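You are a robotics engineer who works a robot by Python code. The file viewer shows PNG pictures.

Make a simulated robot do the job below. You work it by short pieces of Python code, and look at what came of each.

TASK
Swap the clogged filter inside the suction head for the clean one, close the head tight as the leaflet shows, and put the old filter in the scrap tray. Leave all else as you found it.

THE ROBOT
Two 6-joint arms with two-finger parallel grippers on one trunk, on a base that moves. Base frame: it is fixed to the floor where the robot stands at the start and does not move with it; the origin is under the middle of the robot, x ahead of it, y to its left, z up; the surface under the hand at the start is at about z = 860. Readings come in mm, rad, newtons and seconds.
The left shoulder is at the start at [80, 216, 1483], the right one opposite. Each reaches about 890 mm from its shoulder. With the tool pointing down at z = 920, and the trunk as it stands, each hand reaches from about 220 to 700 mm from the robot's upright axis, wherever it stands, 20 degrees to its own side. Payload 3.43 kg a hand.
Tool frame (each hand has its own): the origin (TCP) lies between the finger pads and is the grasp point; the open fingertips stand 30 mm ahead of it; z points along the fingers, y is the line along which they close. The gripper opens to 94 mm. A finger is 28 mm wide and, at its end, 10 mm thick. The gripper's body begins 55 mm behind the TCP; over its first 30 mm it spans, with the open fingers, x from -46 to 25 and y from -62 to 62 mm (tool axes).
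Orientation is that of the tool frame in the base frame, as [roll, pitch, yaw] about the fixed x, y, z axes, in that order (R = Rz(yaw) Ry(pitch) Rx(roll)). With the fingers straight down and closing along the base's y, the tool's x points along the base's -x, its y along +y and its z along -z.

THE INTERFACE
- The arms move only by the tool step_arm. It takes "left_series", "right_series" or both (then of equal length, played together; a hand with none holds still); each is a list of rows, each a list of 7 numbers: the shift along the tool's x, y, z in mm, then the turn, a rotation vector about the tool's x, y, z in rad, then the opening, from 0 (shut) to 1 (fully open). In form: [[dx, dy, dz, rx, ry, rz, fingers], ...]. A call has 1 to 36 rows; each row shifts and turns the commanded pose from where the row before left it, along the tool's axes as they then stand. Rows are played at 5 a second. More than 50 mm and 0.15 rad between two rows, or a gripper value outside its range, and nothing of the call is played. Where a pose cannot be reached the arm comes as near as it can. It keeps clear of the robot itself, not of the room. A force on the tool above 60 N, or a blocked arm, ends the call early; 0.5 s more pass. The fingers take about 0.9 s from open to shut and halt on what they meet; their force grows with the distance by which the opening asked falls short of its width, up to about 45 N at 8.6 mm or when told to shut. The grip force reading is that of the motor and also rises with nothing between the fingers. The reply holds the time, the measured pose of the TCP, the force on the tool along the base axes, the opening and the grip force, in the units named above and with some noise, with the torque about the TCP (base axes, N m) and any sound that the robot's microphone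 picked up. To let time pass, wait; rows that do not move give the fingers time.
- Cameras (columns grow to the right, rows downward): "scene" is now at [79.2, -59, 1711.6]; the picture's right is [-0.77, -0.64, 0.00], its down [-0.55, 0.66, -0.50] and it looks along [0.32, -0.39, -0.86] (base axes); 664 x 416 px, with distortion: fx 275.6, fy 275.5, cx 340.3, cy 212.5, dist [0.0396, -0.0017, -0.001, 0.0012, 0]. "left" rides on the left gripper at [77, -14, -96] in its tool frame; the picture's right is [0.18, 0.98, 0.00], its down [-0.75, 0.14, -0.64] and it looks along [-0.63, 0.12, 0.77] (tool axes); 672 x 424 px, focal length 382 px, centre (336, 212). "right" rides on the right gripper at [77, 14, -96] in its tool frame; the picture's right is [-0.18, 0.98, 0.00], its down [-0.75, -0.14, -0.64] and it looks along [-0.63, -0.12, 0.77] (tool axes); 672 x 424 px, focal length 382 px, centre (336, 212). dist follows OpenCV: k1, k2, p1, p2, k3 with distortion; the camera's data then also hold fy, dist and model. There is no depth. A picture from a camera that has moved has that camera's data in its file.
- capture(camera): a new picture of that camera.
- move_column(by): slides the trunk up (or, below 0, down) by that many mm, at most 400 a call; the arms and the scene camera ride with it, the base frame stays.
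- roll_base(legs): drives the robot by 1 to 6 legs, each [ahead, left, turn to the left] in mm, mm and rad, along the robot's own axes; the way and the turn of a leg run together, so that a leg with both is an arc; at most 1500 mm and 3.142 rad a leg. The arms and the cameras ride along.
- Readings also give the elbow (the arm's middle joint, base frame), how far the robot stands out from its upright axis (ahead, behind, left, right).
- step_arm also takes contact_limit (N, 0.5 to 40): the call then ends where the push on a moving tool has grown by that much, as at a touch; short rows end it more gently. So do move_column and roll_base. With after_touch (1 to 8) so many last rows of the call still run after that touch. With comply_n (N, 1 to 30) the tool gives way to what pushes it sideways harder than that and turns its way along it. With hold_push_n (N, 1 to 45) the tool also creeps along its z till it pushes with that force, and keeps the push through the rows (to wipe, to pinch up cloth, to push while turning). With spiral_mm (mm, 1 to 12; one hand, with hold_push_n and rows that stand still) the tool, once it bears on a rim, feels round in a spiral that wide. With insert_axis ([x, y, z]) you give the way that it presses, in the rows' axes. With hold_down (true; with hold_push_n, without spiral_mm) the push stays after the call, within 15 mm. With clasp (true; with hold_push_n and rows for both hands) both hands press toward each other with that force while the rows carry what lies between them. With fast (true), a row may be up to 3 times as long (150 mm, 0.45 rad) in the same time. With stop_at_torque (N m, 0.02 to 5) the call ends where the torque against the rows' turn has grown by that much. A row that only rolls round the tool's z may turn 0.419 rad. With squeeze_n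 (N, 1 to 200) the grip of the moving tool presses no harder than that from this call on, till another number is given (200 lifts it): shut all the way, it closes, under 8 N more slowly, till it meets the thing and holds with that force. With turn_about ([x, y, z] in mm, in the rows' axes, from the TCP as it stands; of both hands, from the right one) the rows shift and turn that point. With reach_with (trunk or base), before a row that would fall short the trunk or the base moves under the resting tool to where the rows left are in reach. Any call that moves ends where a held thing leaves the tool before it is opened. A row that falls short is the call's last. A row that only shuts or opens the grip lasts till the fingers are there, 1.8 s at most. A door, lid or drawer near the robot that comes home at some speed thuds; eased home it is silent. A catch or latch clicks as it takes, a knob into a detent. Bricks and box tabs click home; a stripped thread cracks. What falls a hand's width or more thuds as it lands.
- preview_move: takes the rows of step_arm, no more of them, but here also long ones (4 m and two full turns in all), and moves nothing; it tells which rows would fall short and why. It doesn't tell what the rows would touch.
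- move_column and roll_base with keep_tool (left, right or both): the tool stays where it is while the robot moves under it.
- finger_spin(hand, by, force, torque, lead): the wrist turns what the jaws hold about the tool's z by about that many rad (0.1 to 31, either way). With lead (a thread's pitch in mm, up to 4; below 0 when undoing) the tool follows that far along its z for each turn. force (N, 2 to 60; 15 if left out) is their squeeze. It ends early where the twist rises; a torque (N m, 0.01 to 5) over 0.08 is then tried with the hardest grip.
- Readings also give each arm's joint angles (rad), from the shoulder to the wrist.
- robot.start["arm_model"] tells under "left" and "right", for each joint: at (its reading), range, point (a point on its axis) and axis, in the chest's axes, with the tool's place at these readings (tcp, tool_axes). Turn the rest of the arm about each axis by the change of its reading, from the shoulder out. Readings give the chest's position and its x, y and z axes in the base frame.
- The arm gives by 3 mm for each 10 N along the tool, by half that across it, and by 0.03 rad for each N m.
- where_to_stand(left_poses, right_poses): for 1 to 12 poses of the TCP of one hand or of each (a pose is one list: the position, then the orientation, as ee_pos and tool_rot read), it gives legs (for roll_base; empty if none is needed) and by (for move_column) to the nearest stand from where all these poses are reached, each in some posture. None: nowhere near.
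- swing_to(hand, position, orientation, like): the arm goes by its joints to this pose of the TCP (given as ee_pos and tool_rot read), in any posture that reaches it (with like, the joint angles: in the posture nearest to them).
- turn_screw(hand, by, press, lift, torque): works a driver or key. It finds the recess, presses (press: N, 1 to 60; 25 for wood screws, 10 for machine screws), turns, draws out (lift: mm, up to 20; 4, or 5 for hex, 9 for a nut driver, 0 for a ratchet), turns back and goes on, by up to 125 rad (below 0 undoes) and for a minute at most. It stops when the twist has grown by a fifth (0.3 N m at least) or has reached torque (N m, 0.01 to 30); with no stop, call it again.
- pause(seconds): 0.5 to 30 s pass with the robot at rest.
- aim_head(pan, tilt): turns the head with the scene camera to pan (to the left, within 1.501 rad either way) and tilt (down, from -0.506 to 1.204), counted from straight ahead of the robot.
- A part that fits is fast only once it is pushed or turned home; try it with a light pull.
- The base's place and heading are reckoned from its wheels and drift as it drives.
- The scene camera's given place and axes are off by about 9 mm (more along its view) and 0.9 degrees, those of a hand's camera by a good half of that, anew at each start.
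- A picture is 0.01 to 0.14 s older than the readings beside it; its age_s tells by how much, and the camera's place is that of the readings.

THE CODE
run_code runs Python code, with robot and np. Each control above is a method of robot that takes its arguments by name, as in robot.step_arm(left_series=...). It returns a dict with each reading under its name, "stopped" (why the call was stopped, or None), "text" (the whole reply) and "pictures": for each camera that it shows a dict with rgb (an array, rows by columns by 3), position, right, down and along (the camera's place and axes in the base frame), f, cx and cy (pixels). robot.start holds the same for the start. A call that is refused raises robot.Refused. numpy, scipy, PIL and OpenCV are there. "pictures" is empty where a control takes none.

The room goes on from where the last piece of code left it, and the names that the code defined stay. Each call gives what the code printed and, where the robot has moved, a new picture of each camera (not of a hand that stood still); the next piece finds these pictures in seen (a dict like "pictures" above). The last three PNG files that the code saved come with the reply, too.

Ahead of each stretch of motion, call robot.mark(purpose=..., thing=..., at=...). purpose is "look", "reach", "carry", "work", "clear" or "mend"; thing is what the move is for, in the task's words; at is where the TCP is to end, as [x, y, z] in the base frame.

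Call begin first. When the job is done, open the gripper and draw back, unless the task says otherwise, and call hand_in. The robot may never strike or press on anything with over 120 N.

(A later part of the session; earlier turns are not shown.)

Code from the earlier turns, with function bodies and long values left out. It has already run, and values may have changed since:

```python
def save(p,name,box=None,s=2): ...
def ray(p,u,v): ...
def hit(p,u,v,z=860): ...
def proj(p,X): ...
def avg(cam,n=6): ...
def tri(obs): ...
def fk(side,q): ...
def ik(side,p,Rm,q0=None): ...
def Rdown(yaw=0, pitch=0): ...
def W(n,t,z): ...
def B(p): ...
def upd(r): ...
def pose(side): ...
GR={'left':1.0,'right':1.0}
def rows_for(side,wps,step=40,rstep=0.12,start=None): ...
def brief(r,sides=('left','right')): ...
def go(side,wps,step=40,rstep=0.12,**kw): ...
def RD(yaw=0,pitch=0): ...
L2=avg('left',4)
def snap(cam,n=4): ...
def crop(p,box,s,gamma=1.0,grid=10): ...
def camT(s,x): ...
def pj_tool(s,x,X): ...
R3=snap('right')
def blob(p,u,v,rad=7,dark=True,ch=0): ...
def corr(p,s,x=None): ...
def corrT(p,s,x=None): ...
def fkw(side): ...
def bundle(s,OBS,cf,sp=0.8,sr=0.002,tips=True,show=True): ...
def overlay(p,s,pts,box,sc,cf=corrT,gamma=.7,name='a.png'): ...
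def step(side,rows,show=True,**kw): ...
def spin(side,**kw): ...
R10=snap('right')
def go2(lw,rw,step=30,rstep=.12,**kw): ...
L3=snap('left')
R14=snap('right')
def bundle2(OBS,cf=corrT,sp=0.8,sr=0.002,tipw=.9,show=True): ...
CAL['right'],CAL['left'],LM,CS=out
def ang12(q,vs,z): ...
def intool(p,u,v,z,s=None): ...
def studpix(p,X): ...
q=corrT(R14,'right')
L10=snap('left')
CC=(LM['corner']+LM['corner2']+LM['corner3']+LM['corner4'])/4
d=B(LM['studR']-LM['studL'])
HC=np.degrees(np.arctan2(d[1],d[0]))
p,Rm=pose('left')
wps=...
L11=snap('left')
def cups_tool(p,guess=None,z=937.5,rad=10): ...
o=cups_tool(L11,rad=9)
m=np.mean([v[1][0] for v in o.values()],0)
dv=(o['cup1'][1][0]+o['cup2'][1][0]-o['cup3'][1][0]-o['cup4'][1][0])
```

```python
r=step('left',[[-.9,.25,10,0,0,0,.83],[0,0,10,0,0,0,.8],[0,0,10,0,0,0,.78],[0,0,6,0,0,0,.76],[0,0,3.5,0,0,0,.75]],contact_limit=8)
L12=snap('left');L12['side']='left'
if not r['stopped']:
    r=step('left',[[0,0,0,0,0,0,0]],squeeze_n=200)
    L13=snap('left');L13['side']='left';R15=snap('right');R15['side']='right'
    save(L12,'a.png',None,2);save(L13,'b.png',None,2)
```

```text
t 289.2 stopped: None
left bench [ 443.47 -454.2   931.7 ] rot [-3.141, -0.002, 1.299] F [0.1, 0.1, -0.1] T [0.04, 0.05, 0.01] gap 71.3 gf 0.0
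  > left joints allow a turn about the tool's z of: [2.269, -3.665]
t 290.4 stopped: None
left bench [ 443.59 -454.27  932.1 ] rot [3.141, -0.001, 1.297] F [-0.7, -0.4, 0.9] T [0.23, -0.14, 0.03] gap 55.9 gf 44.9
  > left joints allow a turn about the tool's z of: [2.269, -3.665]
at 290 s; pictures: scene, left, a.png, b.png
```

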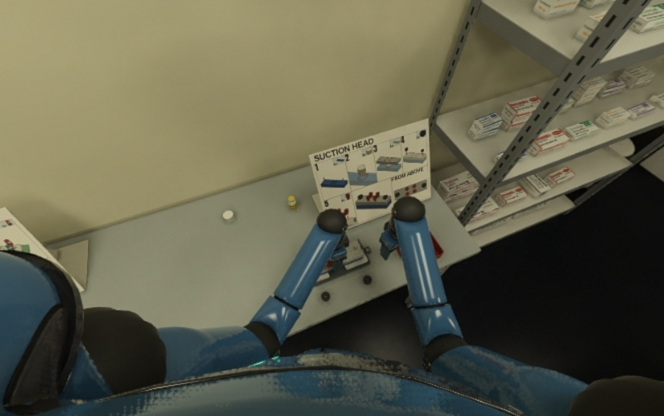

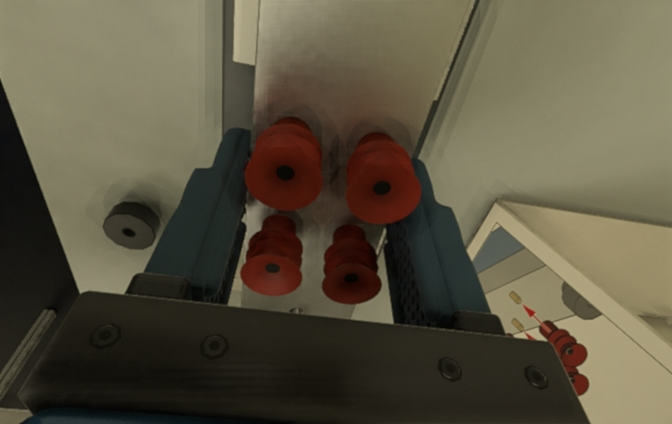

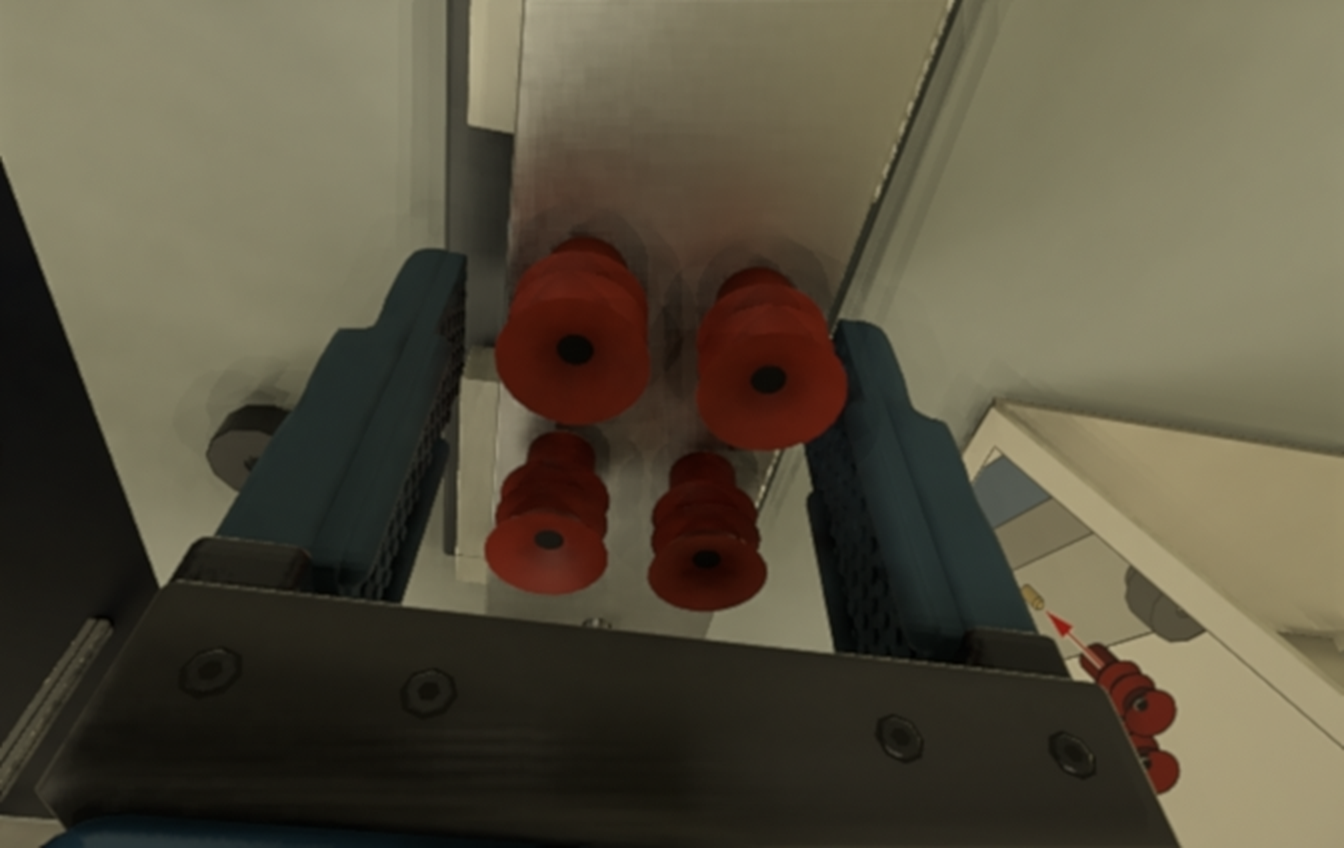

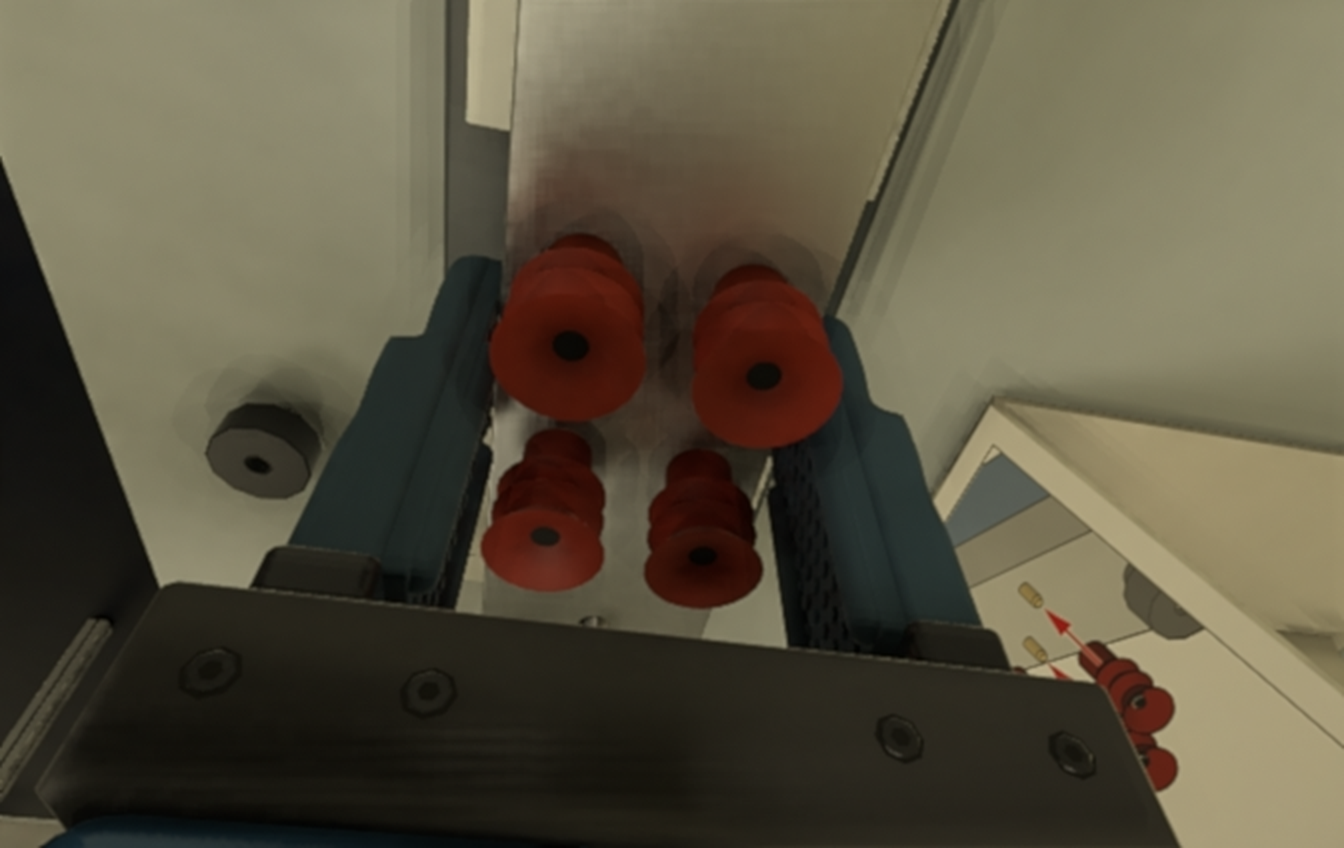

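```python
COV0=pose('left')
robot.mark(purpose="carry",thing="cover of the suction head",at=list(W(525,-235,896)))
r=step('left',[[0,0,-3,0,0,0,0]]*2+[[0,0,-5,0,0,0,0]]*8,contact_limit=18)
L14=snap('left');L14['side']='left';R16=snap('right');R16['side']='right'
save(L14,'a.png',None,2);crop(R16,(430,90,672,330),5,.8).save('b.png')
```

```text
t 292.7 stopped: None
left bench [ 443.08 -454.3   978.1 ] rot [3.141, -0.001, 1.297] F [0.3, 0.4, -5.2] T [-0.02, -0.03, -0.01] gap 55.9 gf 45.3
  > left joints allow a turn about the tool's z of: [2.269, -3.665]
at 293 s; pictures: scene, left, a.png, b.png
```

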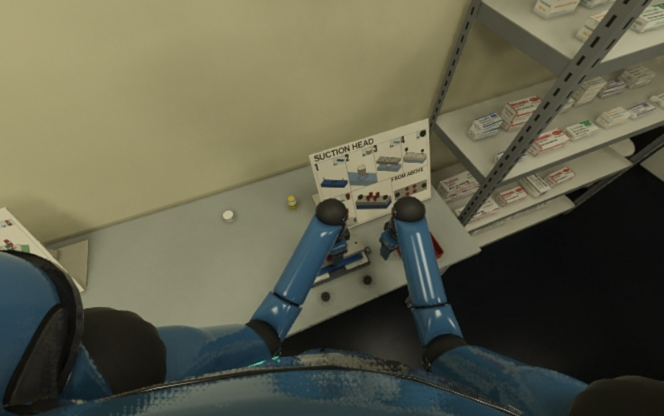

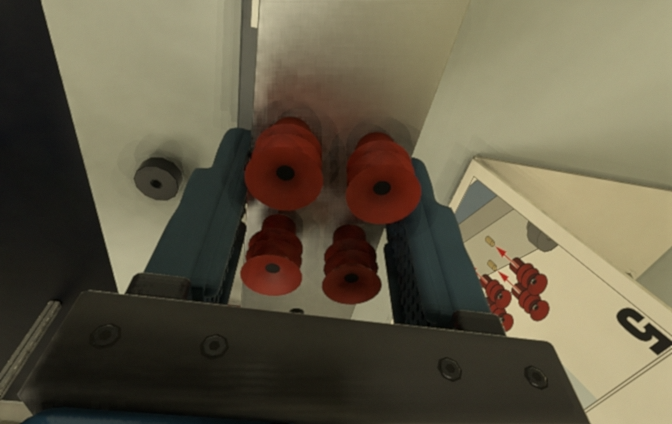

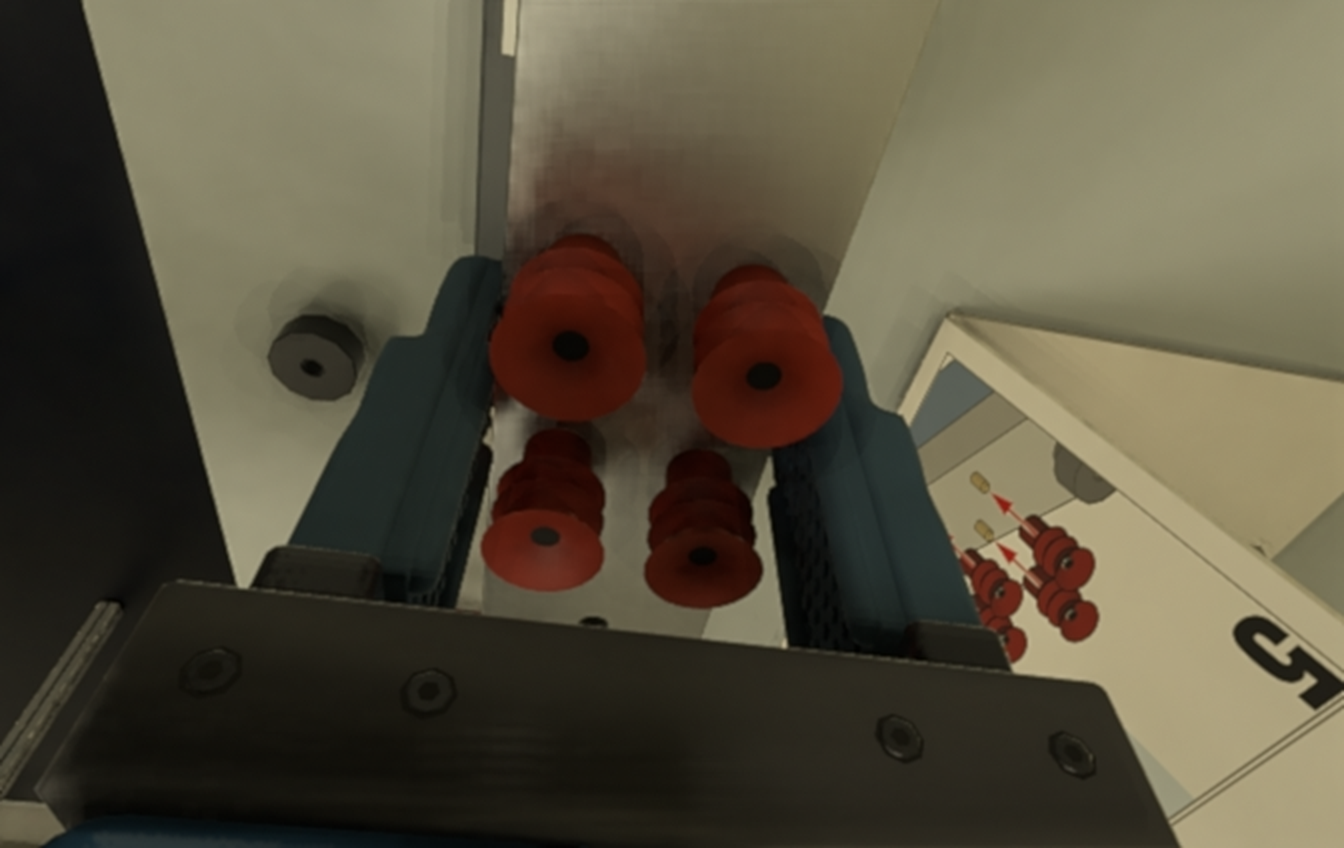

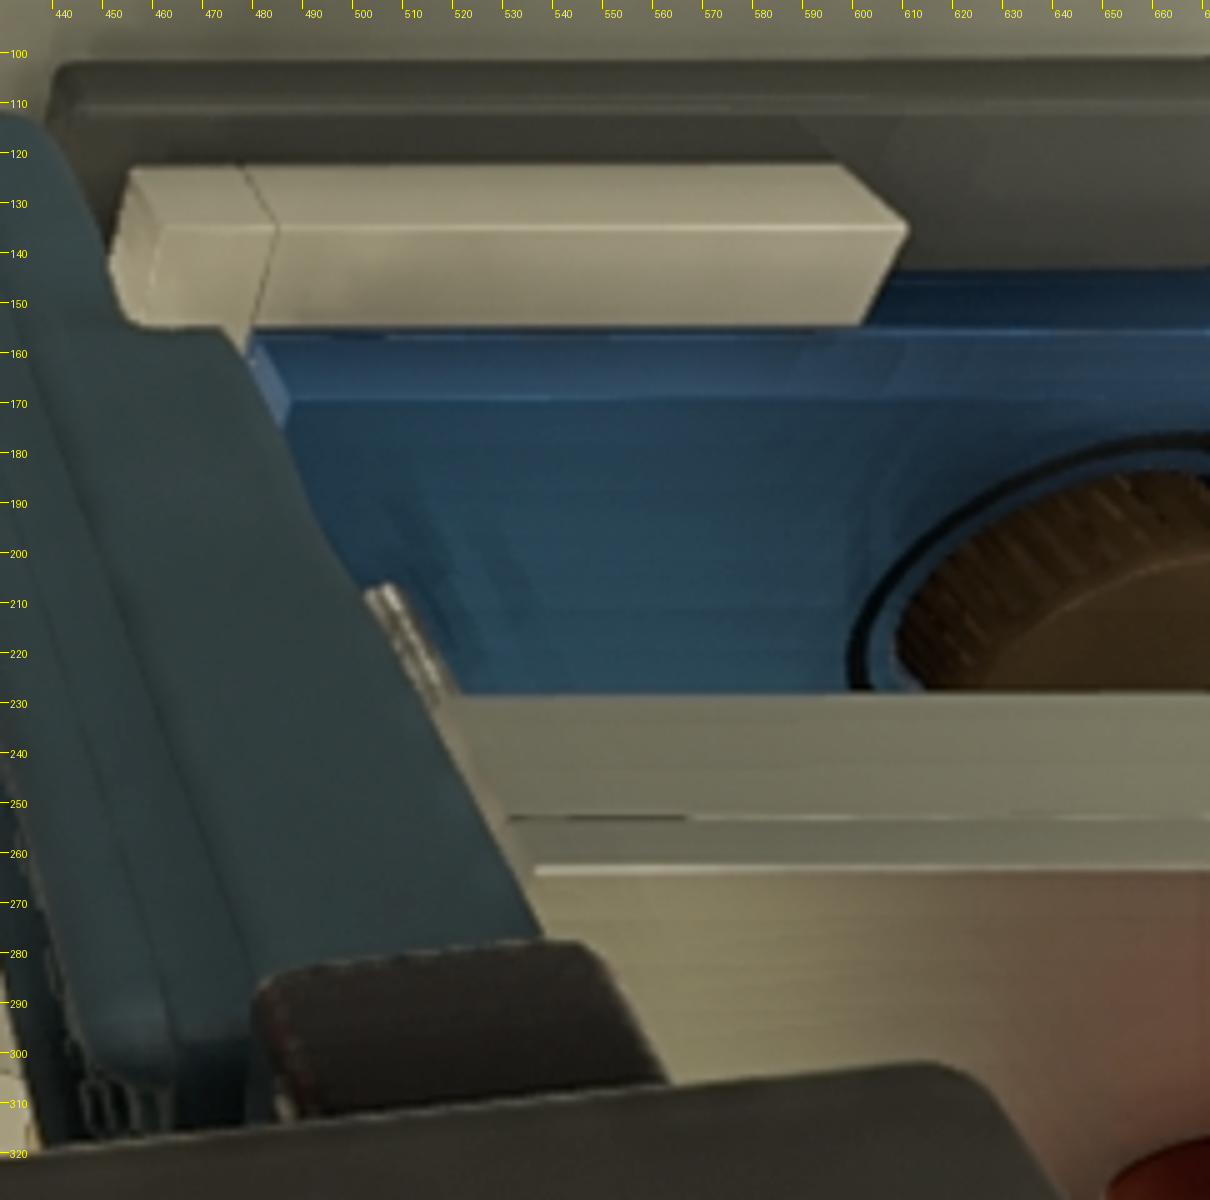

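```python
COV1=pose('left');Rc=COV1[1]
wps=[(W(452,-420,984),Rc,0,18),(W(505,-285,980),Rc,0,30),(W(522,-243,955),Rc,0,25),(W(525,-235,925),Rc,0,16),(W(525,-235,908),Rc,0,9)]
print(robot.preview_move(left_series=rows_for('left',wps))['text'])
r=go('left',wps)
r=step('left',[[0,0,3,0,0,0,0]]*2+[[0,0,2,0,0,0,0]]*6,contact_limit=5)
L15=snap('left');L15['side']='left';S5=snap('scene',6)
crop(S5,(200,180,400,320),5,grid=0).save('a.png')
```

```text
every row is in reach
t 296.0 stopped: None
left bench [ 523.77 -232.67  909.5 ] rot [-3.142, -0.006, 1.297] F [0.3, -0.4, -5.5] T [-0.04, 0.0, -0.02] gap 55.9 gf 44.8
  > left joints allow a turn about the tool's z of: [1.571, -4.189]
t 298.1 stopped: stopped in row 8 (left hand): the force on the tool changed by as much as was asked; the commanded pose now lies on the row's line, as far along as the tool got
left bench [ 524.55 -234.43  895.3 ] rot [-3.142, -0.004, 1.297] F [-0.5, 0.3, -4.6] T [-0.07, 0.05, 0.06] gap 55.9 gf 45.4
  > left joints allow a turn about the tool's z of: [1.571, -4.189]
  > stopped in row 8 (left hand): the force on the tool changed by as much as was asked; the commanded pose now lies on the row's line, as far along as the tool got
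at 298 s; pictures: scene, left, a.png
```

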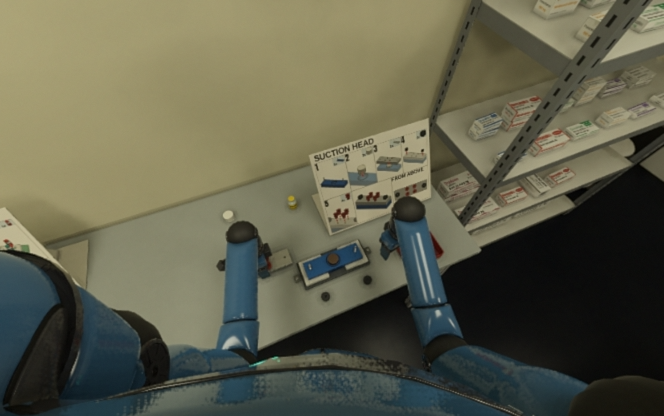

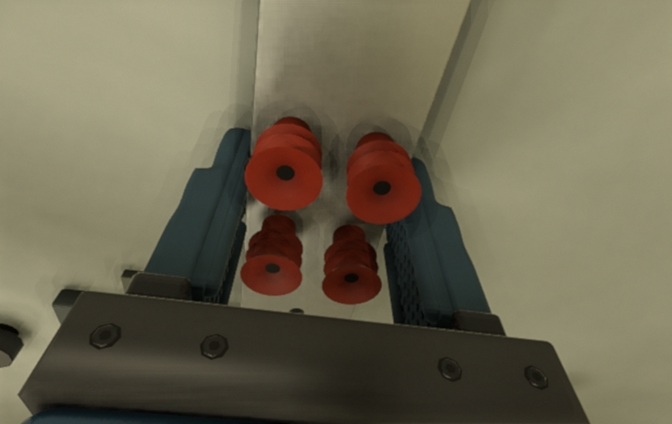

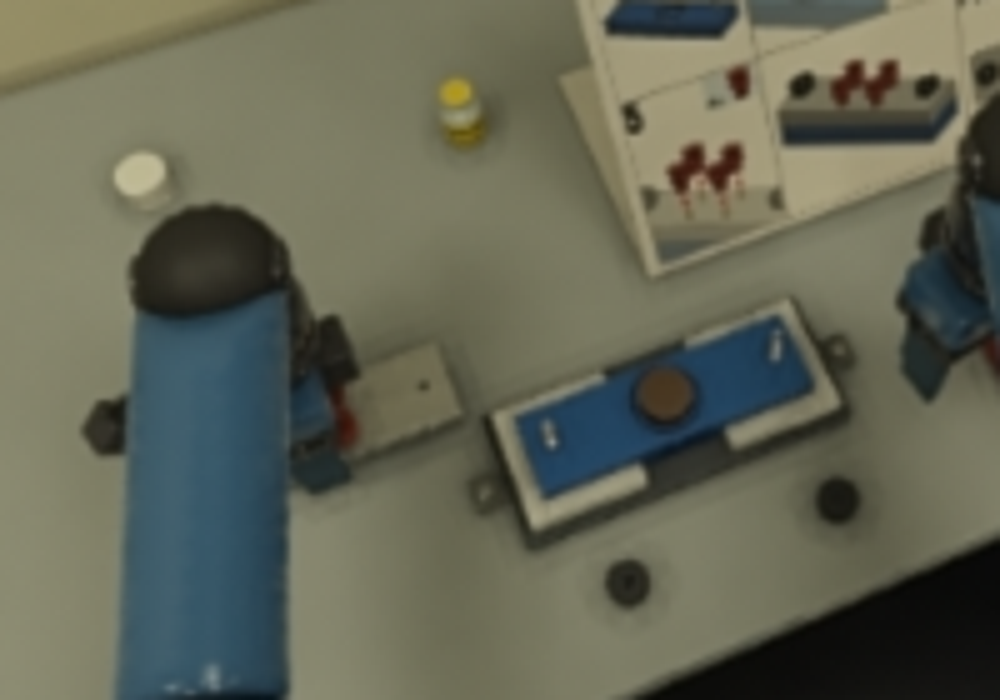

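```python
COV2=pose('left')
q=corrT(L2,'left')
a=B(hit(q,183,286,860));b=B(hit(q,218.3,292,860));nr=B(hit(q,202,278.3,858.5));print(a,b,(a+b)/2,np.linalg.norm(a-b),nr)
print(B(hit(S5,228,215.3,885)),B(hit(S5,333,259,907)),B(hit(S5,325.5,296.5,872)),B(hit(S5,367.5,280,872)))
FC=(a+b)/2
robot.mark(purpose="clear",thing="cover of the suction head",at=list(W(525,-235,950)))
r=step('left',[[0,0,0,0,0,0,.8]],show=False)
L16=snap('left');L16['side']='left';COV3=pose('left')
p,Rm=pose('left')
lw=[(p+[0,0,25],Rm,.8,13),(p+[0,0,55],Rm,.8,16),(W(620,-205,962),Rm,.72,32),(W(FC[0]-3,FC[1]+3,945),Rm,.66,30)]
rw=[(W(420,-520,980),RD(3),.62,28),(W(444,-452.6,965),RD(0),.62,16)]
print(robot.preview_move(left_series=rows_for('left',lw+[(W(FC[0],FC[1],898),Rm)]))['text'])
```

```text
[ 758.51 -191.2   860.  ] [ 767.97 -156.86  860.  ] [ 763.24 -174.03  860.  ] 35.61819445929946 [ 747.93 -169.86  858.5 ]
[ 762.13 -184.84  885.  ] [ 452.28 -458.33  907.  ] [ 363.12 -395.74  872.  ] [ 358.5  -535.52  872.  ]
every row is in reach
at 299 s; pictures: scene, left
```

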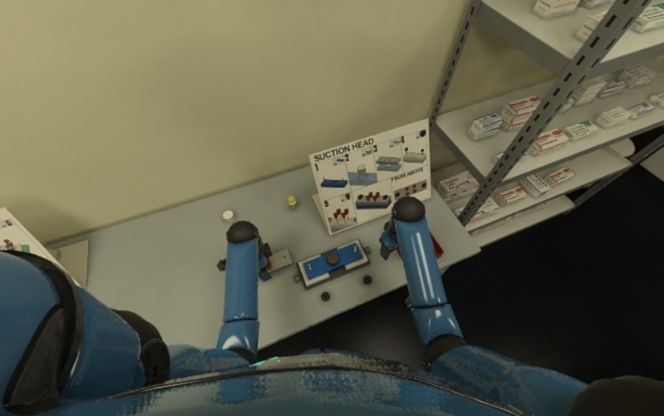

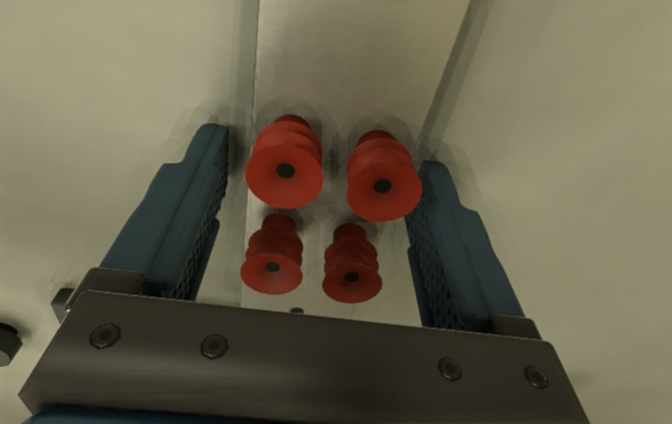

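```python
robot.mark(purpose="reach",thing="clogged filter and clean filter",at=list(W(444,-452.6,927)))
r=go2(lw,rw)
L17=snap('left');L17['side']='left';R17=snap('right');R17['side']='right'
crop(R17,(230,50,440,220),6,.7).save('a.png');crop(L17,(240,70,420,230),6,.9).save('b.png')
```

```text
t 302.7 stopped: None
left bench [ 760.53 -168.5   945.3 ] rot [3.14, -0.01, 1.296] F [0.6, 0.4, -0.2] T [-0.01, -0.01, 0.0] gap 62.2 gf 0.1
right bench [ 444.07 -451.04  964.2 ] rot [-3.139, 0.002, 2.883] F [0.6, -0.8, -0.9] T [0.0, -0.02, 0.01] gap 58.4 gf 0.1
  > left joints allow a turn about the tool's z of: [1.396, -4.538]
  > right joints allow a turn about the tool's z of: [2.793, -3.142]
at 303 s; pictures: scene, right, left, a.png, b.png
```

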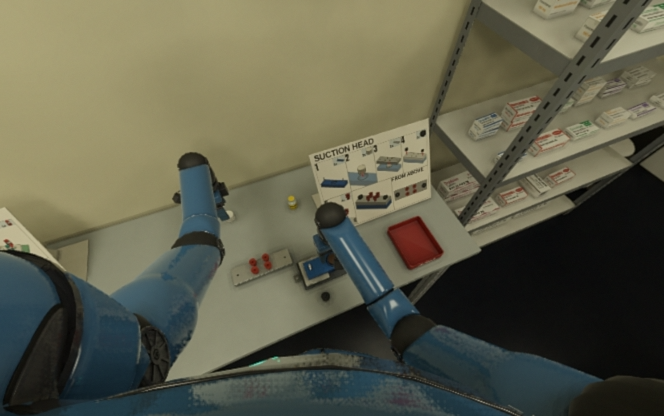

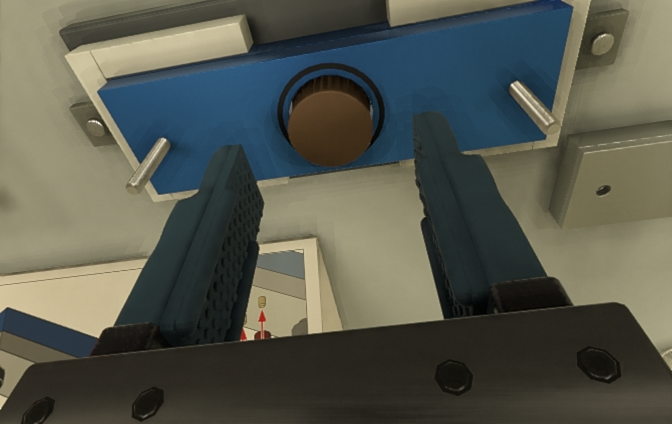

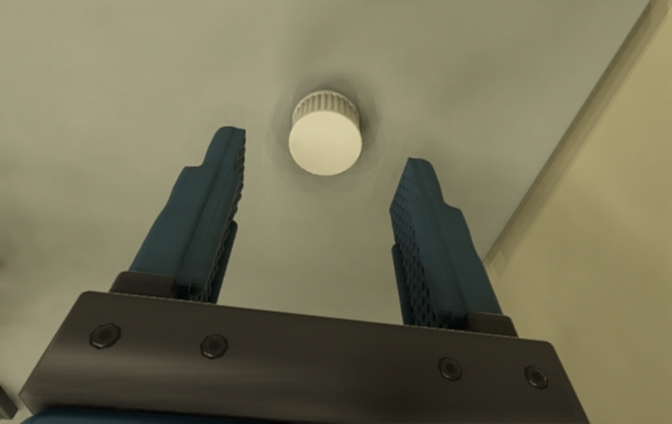

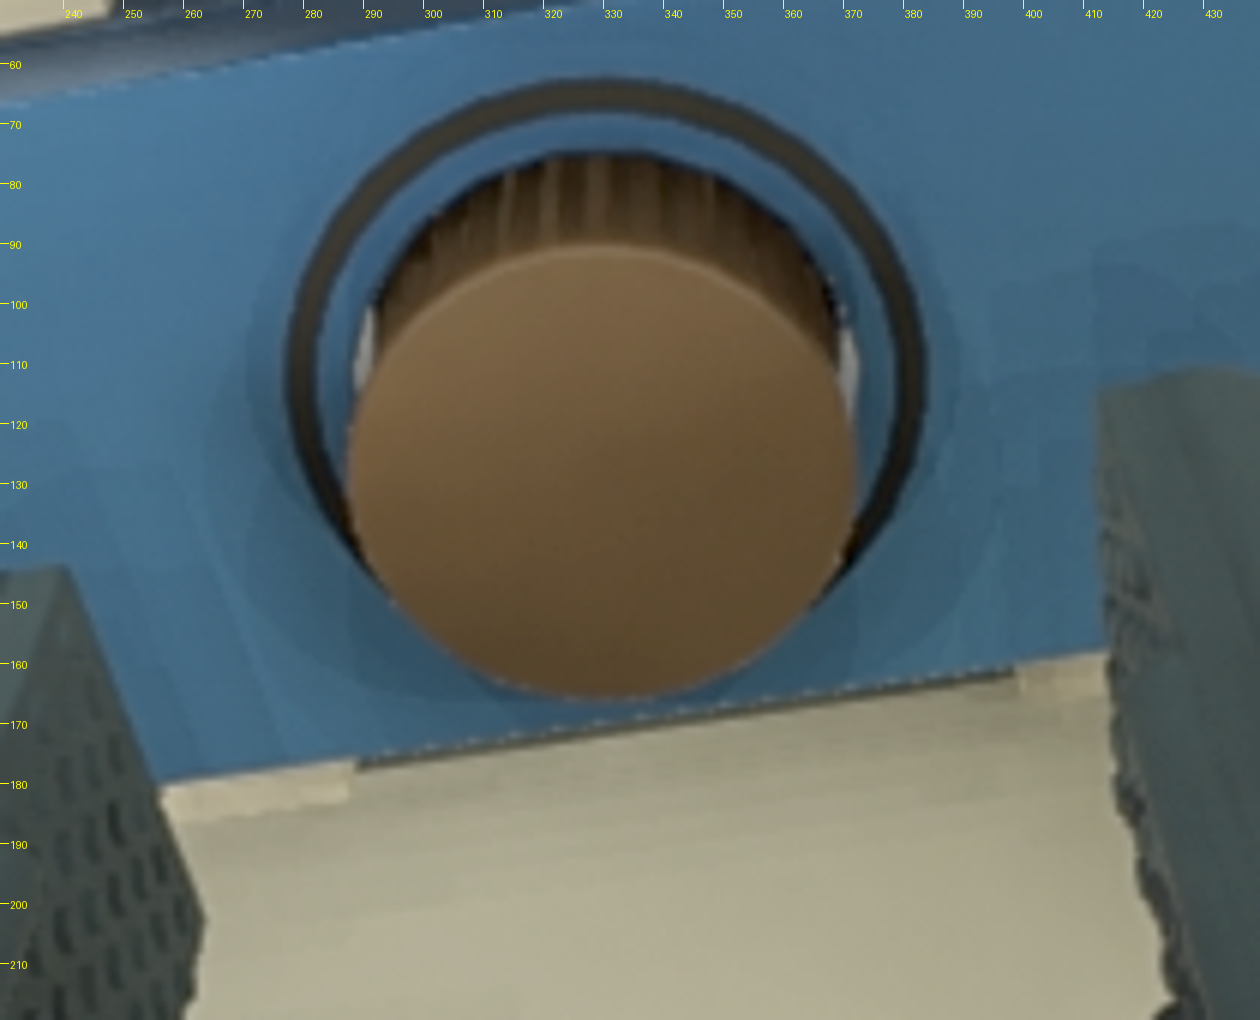

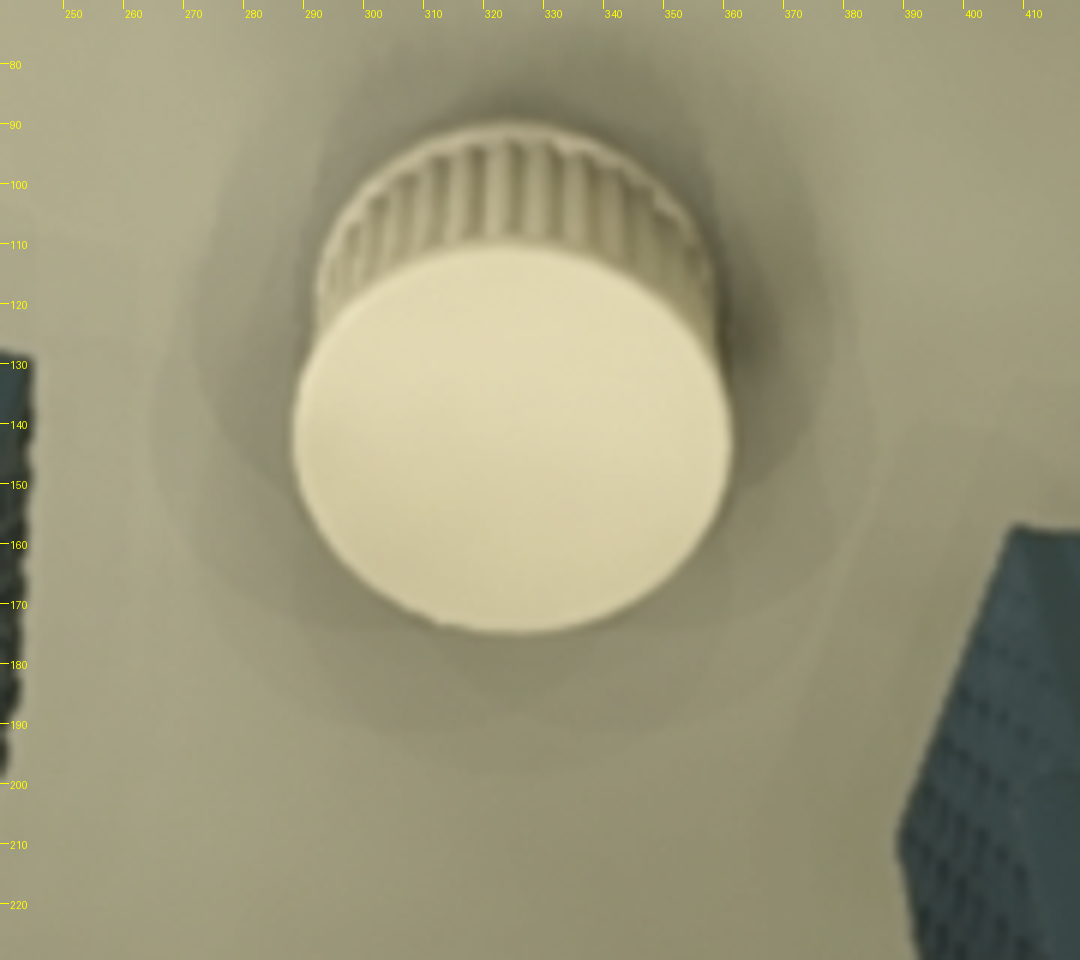

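```python
def circ(q,vs,z):
    pts=np.array([B(hit(q,*v,z)) for v in vs]);A=np.c_[2*pts[:,:2],np.ones(len(pts))]
    s=np.linalg.lstsq(A,(pts[:,:2]**2).sum(1),rcond=None)[0];c=s[:2];R_=np.sqrt(s[2]+c@c)
    return np.r_[c,z],round(2*R_,2),round(np.std(np.linalg.norm(pts[:,:2]-c,axis=1)),2)
px=lambda L,box,s:[(box[0]+x/s-.5,box[1]+y/s-.5) for x,y in L]
q=corrT(R17,'right');bx=(230,50)
ring=px([(605,76),(286,370),(929,370),(380,158),(835,165),(360,572),(845,570)],bx,6)
pock=px([(600,150),(353,370),(860,375),(430,222),(790,232)],bx,6)
top=px([(600,245),(347,470),(859,480),(605,701),(420,310),(790,315),(425,635),(790,630)],bx,6)
print('ring',circ(q,ring,895.2),'pocket',circ(q,pock,895))
for z in(905,907,909,911,913): print(circ(q,top,z))
q=corrT(L17,'left');bx=(240,70)
ctop=px([(510,245),(293,435),(732,445),(515,633),(355,300),(670,305),(360,578),(665,582)],bx,6)
cbot=px([(512,120),(317,285),(714,285),(375,172),(655,175)],bx,6)
print('bot',circ(q,cbot,858.5))
for z in(880,882,884,886,888): print(circ(q,ctop,z))
```

```text
ring (array([ 444.7 , -452.27,  895.2 ]), np.float64(46.86), np.float64(0.21)) pocket (array([ 445.08, -452.21,  895.  ]), np.float64(36.97), np.float64(0.17))
(array([ 446.47, -452.56,  905.  ]), np.float64(35.75), np.float64(0.09))
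(array([ 445.41, -452.33,  907.  ]), np.float64(35.26), np.float64(0.09))
(array([ 444.35, -452.1 ,  909.  ]), np.float64(34.76), np.float64(0.09))
(array([ 443.3 , -451.87,  911.  ]), np.float64(34.27), np.float64(0.09))
(array([ 442.24, -451.64,  913.  ]), np.float64(33.77), np.float64(0.09))
bot (array([ 761.87, -174.12,  858.5 ]), np.float64(35.01), np.float64(0.02))
(array([ 762.13, -175.46,  880.  ]), np.float64(35.59), np.float64(0.05))
(array([ 761.98, -174.33,  882.  ]), np.float64(35.16), np.float64(0.05))
(array([ 761.83, -173.2 ,  884.  ]), np.float64(34.72), np.float64(0.05))
(array([ 761.67, -172.07,  886.  ]), np.float64(34.29), np.float64(0.05))
(array([ 761.52, -170.94,  888.  ]), np.float64(33.85), np.float64(0.05))
at 303 s; pictures: none, as the robot has not moved
```

```python
OLD=W(444.8,-452.2,908.2);NEW=W(761.9,-174.1,882.5)
pl,Rl=pose('left');pr,Rr=pose('right')
lw=[(NEW+[0,0,40],RD(HC),.56,12),(NEW+[0,0,21],RD(HC),.53,6)]
rw=[(OLD+[0,0,40],Rr,.56,9),(OLD+[0,0,22],Rr,.53,6)]
r=go2(lw,rw,contact_limit=6)
L18=snap('left');L18['side']='left';R18=snap('right');R18['side']='right'
def rimpts(p,X,D,n=24): return [X+D/2*np.array([np.cos(a),np.sin(a),0]) for a in np.linspace(0,2*np.pi,n,endpoint=False)]
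overlay(R18,'right',rimpts(R18,np.r_[R18['tp'][:2],908.2],35),(230,90,440,260),5,name='a.png')
overlay(L18,'left',rimpts(L18,np.r_[L18['tp'][:2],882.5],35),(230,90,440,260),5,name='b.png')
```

```text
t 305.2 stopped: None
left bench [ 762.63 -175.19  905.8 ] rot [3.14, 0.001, 1.303] F [0.3, 0.1, 0.1] T [-0.01, 0.01, -0.05] gap 50.2 gf 0.0
right bench [ 444.69 -452.21  930.6 ] rot [-3.139, -0.002, 2.874] F [-0.5, 0.3, 0.2] T [-0.01, -0.01, -0.01] gap 51.6 gf 0.1
  > left joints allow a turn about the tool's z of: [1.396, -4.538]
  > right joints allow a turn about the tool's z of: [2.793, -3.142]
at 305 s; pictures: scene, right, left, a.png, b.png
```

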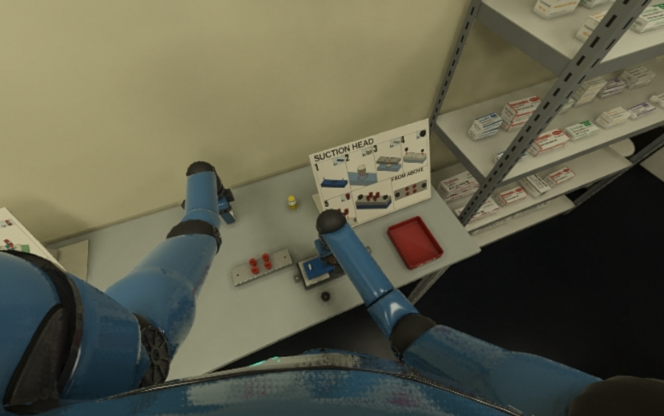

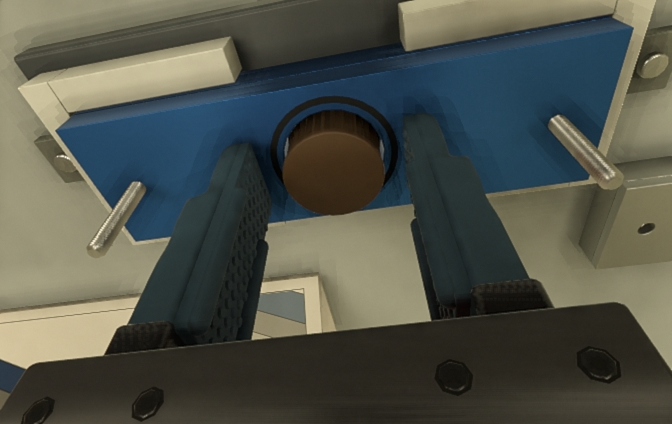

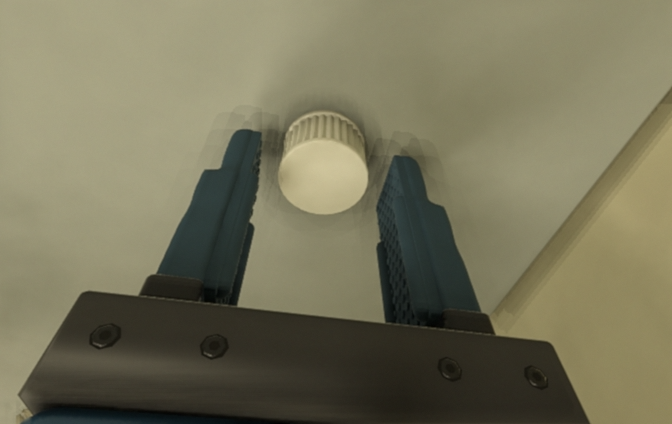

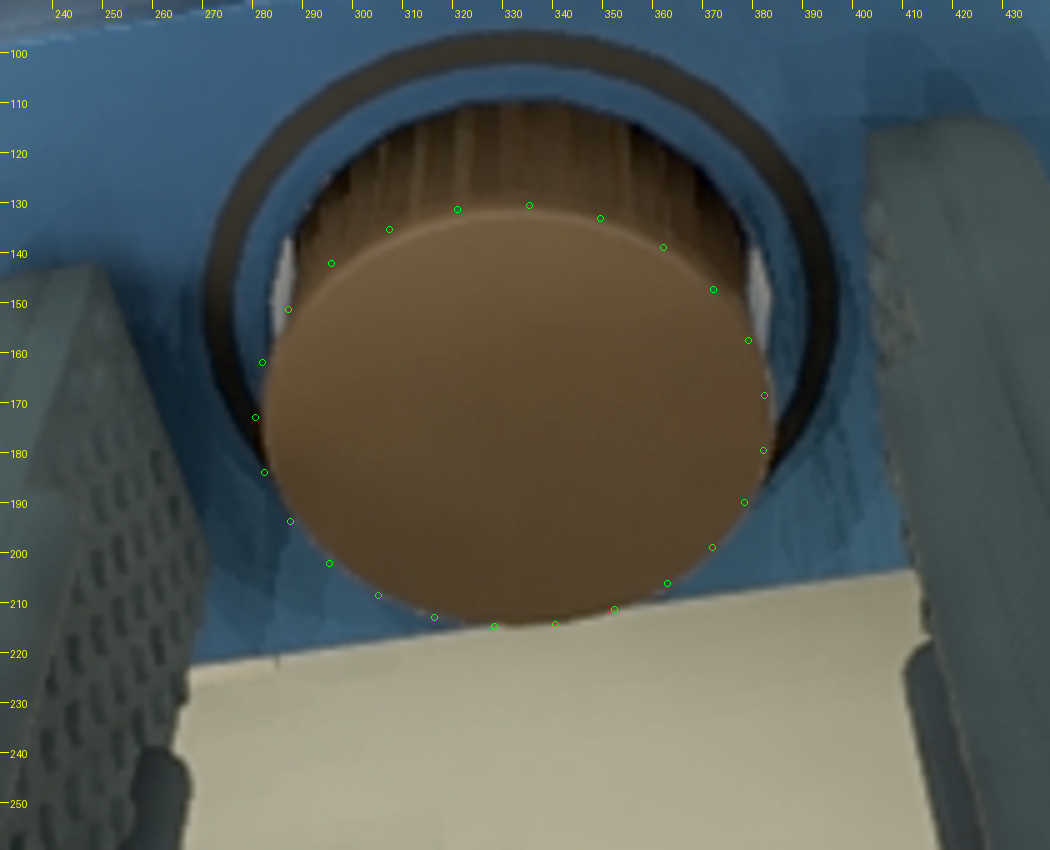

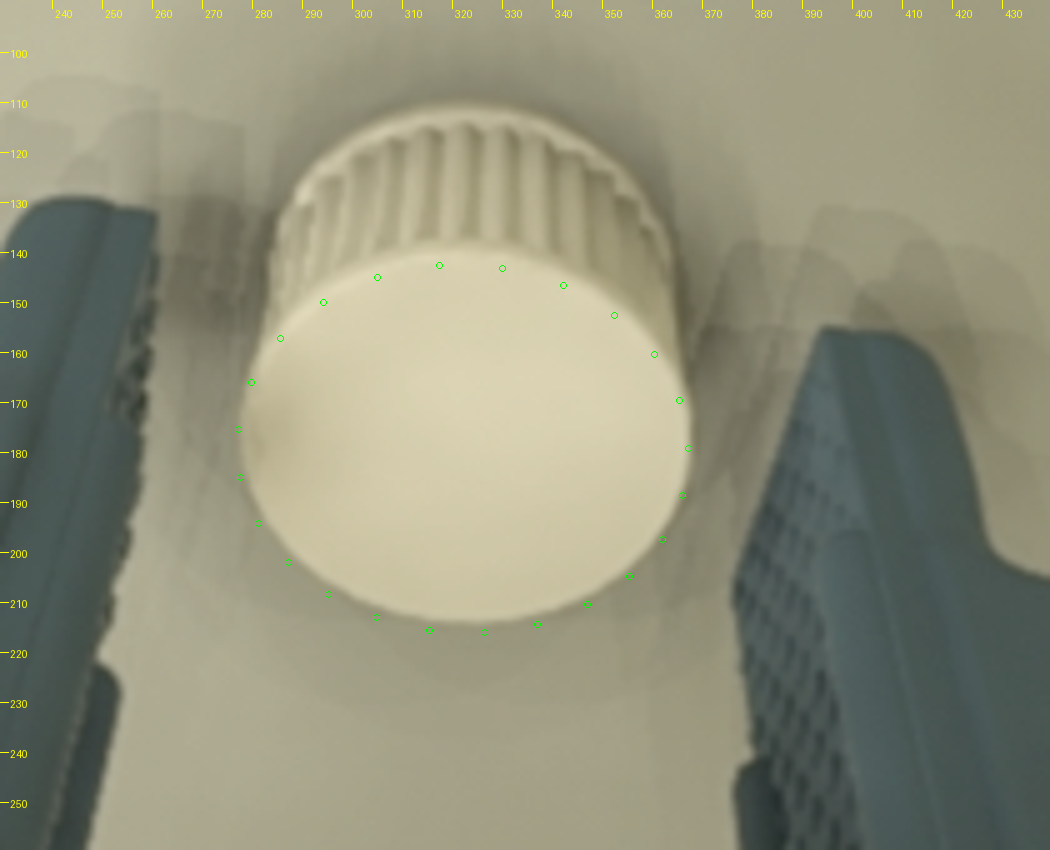

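```python
def step2(a,b,**kw):
    r=upd(robot.step_arm(left_series=[[float(x) for x in w] for w in a],right_series=[[float(x) for x in w] for w in b],**kw));GR['left']=a[-1][6];GR['right']=b[-1][6];brief(r);return r
r=step2([[1,0,2,0,0,0,.47],[0,0,0,0,0,0,0]],[[0,.4,.8,0,0,0,.47],[0,0,0,0,0,0,0]],squeeze_n=14)
L19=snap('left');L19['side']='left'
robot.mark(purpose="carry",thing="clogged filter and clean filter",at=list(W(444.7,-452,960)))
r=step2([[0,0,-4,0,0,0,0]]*2+[[0,0,-5,0,0,0,0]]*5,[[0,0,-4,0,0,0,0]]*2+[[0,0,-5,0,0,0,0]]*5,contact_limit=10)
L20=snap('left');L20['side']='left';R20=snap('right');R20['side']='right'
```

```text
t 306.9 stopped: None
left bench [ 762.43 -173.27  903.7 ] rot [-3.139, 0.002, 1.304] F [0.8, 0.2, 0.4] T [0.01, 0.03, 0.03] gap 33.5 gf 12.3
right bench [ 445.6  -452.49  927.7 ] rot [-3.139, -0.004, 2.874] F [0.2, -0.8, 0.4] T [0.01, -0.01, 0.02] gap 33.9 gf 10.9
  > left joints allow a turn about the tool's z of: [1.396, -4.538]
  > right joints allow a turn about the tool's z of: [2.793, -3.142]
t 308.7 stopped: None
left bench [ 761.43 -173.02  938.8 ] rot [-3.141, 0.002, 1.304] F [0.0, 0.0, 0.2] T [0.02, -0.01, 0.01] gap 33.5 gf 12.6
right bench [ 442.87 -453.12  962.8 ] rot [-3.139, -0.004, 2.874] F [-0.3, -0.2, -0.5] T [-0.01, 0.0, -0.01] gap 33.9 gf 11.0
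  > left joints allow a turn about the tool's z of: [1.396, -4.538]
  > right joints allow a turn about the tool's z of: [2.793, -3.142]
at 309 s; pictures: scene, right, left
```

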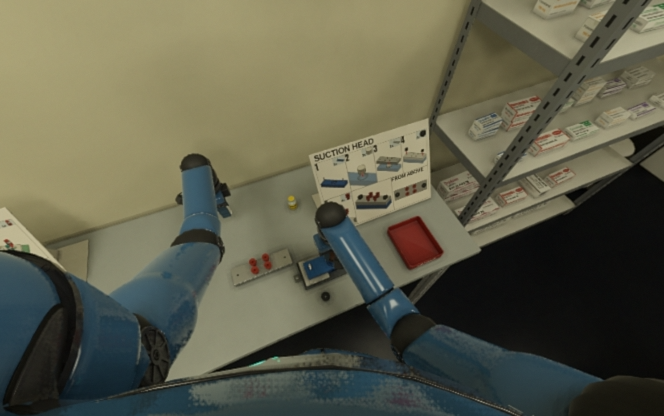

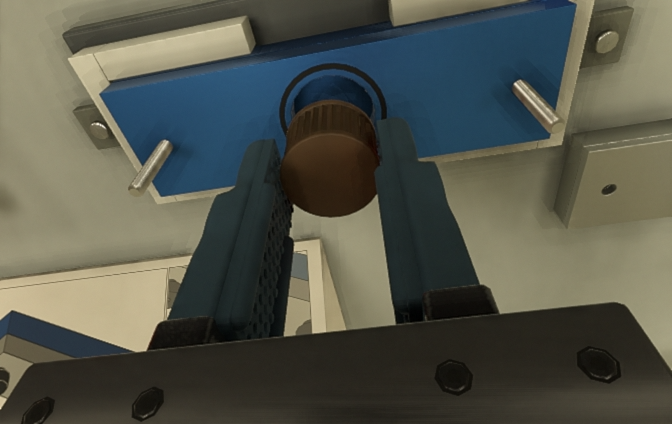

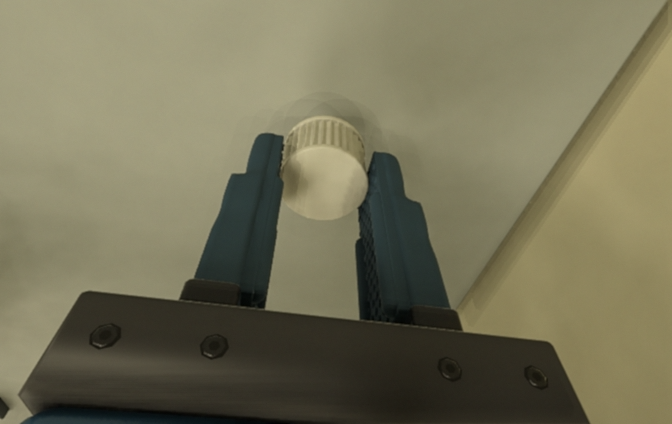

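```python
for uv in[(387,226),(420,217),(444,254),(412,268)]: print(B(hit(S5,*uv,885))-[11,-6.5,0])
q=corrT(R14,'right');print([B(hit(q,*uv,885)) for uv in[(62,251),(215,0)]])
q=corrT(R3,'right');print([B(hit(q,*uv,885)) for uv in[(90,177),(0,190),(0,60)]])
POCK=W(444.8,-452.2,895)
pr,Rr=pose('right');Rl=RD(HC)
lw=[(W(720,-210,965),Rl,0,22),(W(560,-335,975),Rl,0,32),(W(470,-425,975),Rl,0,28),(POCK+[0,0,68],Rl,0,14)]
rw=[(W(441,-465,988),Rr,0,15),(W(425,-660,988),Rr,0,36),(W(420,-735,970),Rr,0,28),(W(420,-745,945),Rr,0,14)]
a=rows_for('left',lw);b=rows_for('right',rw);print(len(a),len(b))
```

```text
[ 489.12 -673.75  885.  ]
[ 475.37 -797.75  885.  ]
[ 324.06 -792.17  885.  ]
[ 323.45 -672.23  885.  ]
[array([ 483.68, -805.74,  885.  ]), array([ 337.7 , -673.07,  885.  ])]
[array([ 484.63, -684.96,  885.  ]), array([ 483.37, -750.42,  885.  ]), array([ 408.46, -687.62,  885.  ])]
18 13
at 309 s; pictures: none, as the robot has not moved
```

```python
rw=[(W(441,-465,988),Rr,0,15),(W(420,-660,988),Rr,0,36),(W(411,-732,970),Rr,0,28),(W(410,-742,940),Rr,0,14)]
robot.mark(purpose="carry",thing="clean filter",at=[POCK[0],POCK[1],929])
r=go2(lw,rw)
L21=snap('left');L21['side']='left'
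crop(L21,(240,60,420,240),6,.8).save('a.png')
```

```text
t 312.8 stopped: None
left bench [ 445.09 -452.52  961.1 ] rot [3.141, 0.005, 1.298] F [0.6, -0.1, -0.1] T [0.0, -0.03, -0.01] gap 33.5 gf 12.3
right bench [ 411.98 -742.78  938.7 ] rot [-3.139, -0.004, 2.874] F [0.9, 0.4, -0.4] T [0.02, -0.05, -0.04] gap 33.9 gf 10.3
  > left joints allow a turn about the tool's z of: [2.269, -3.665]
  > right joints allow a turn about the tool's z of: [3.491, -2.443]
at 313 s; pictures: scene, right, left, a.png
```

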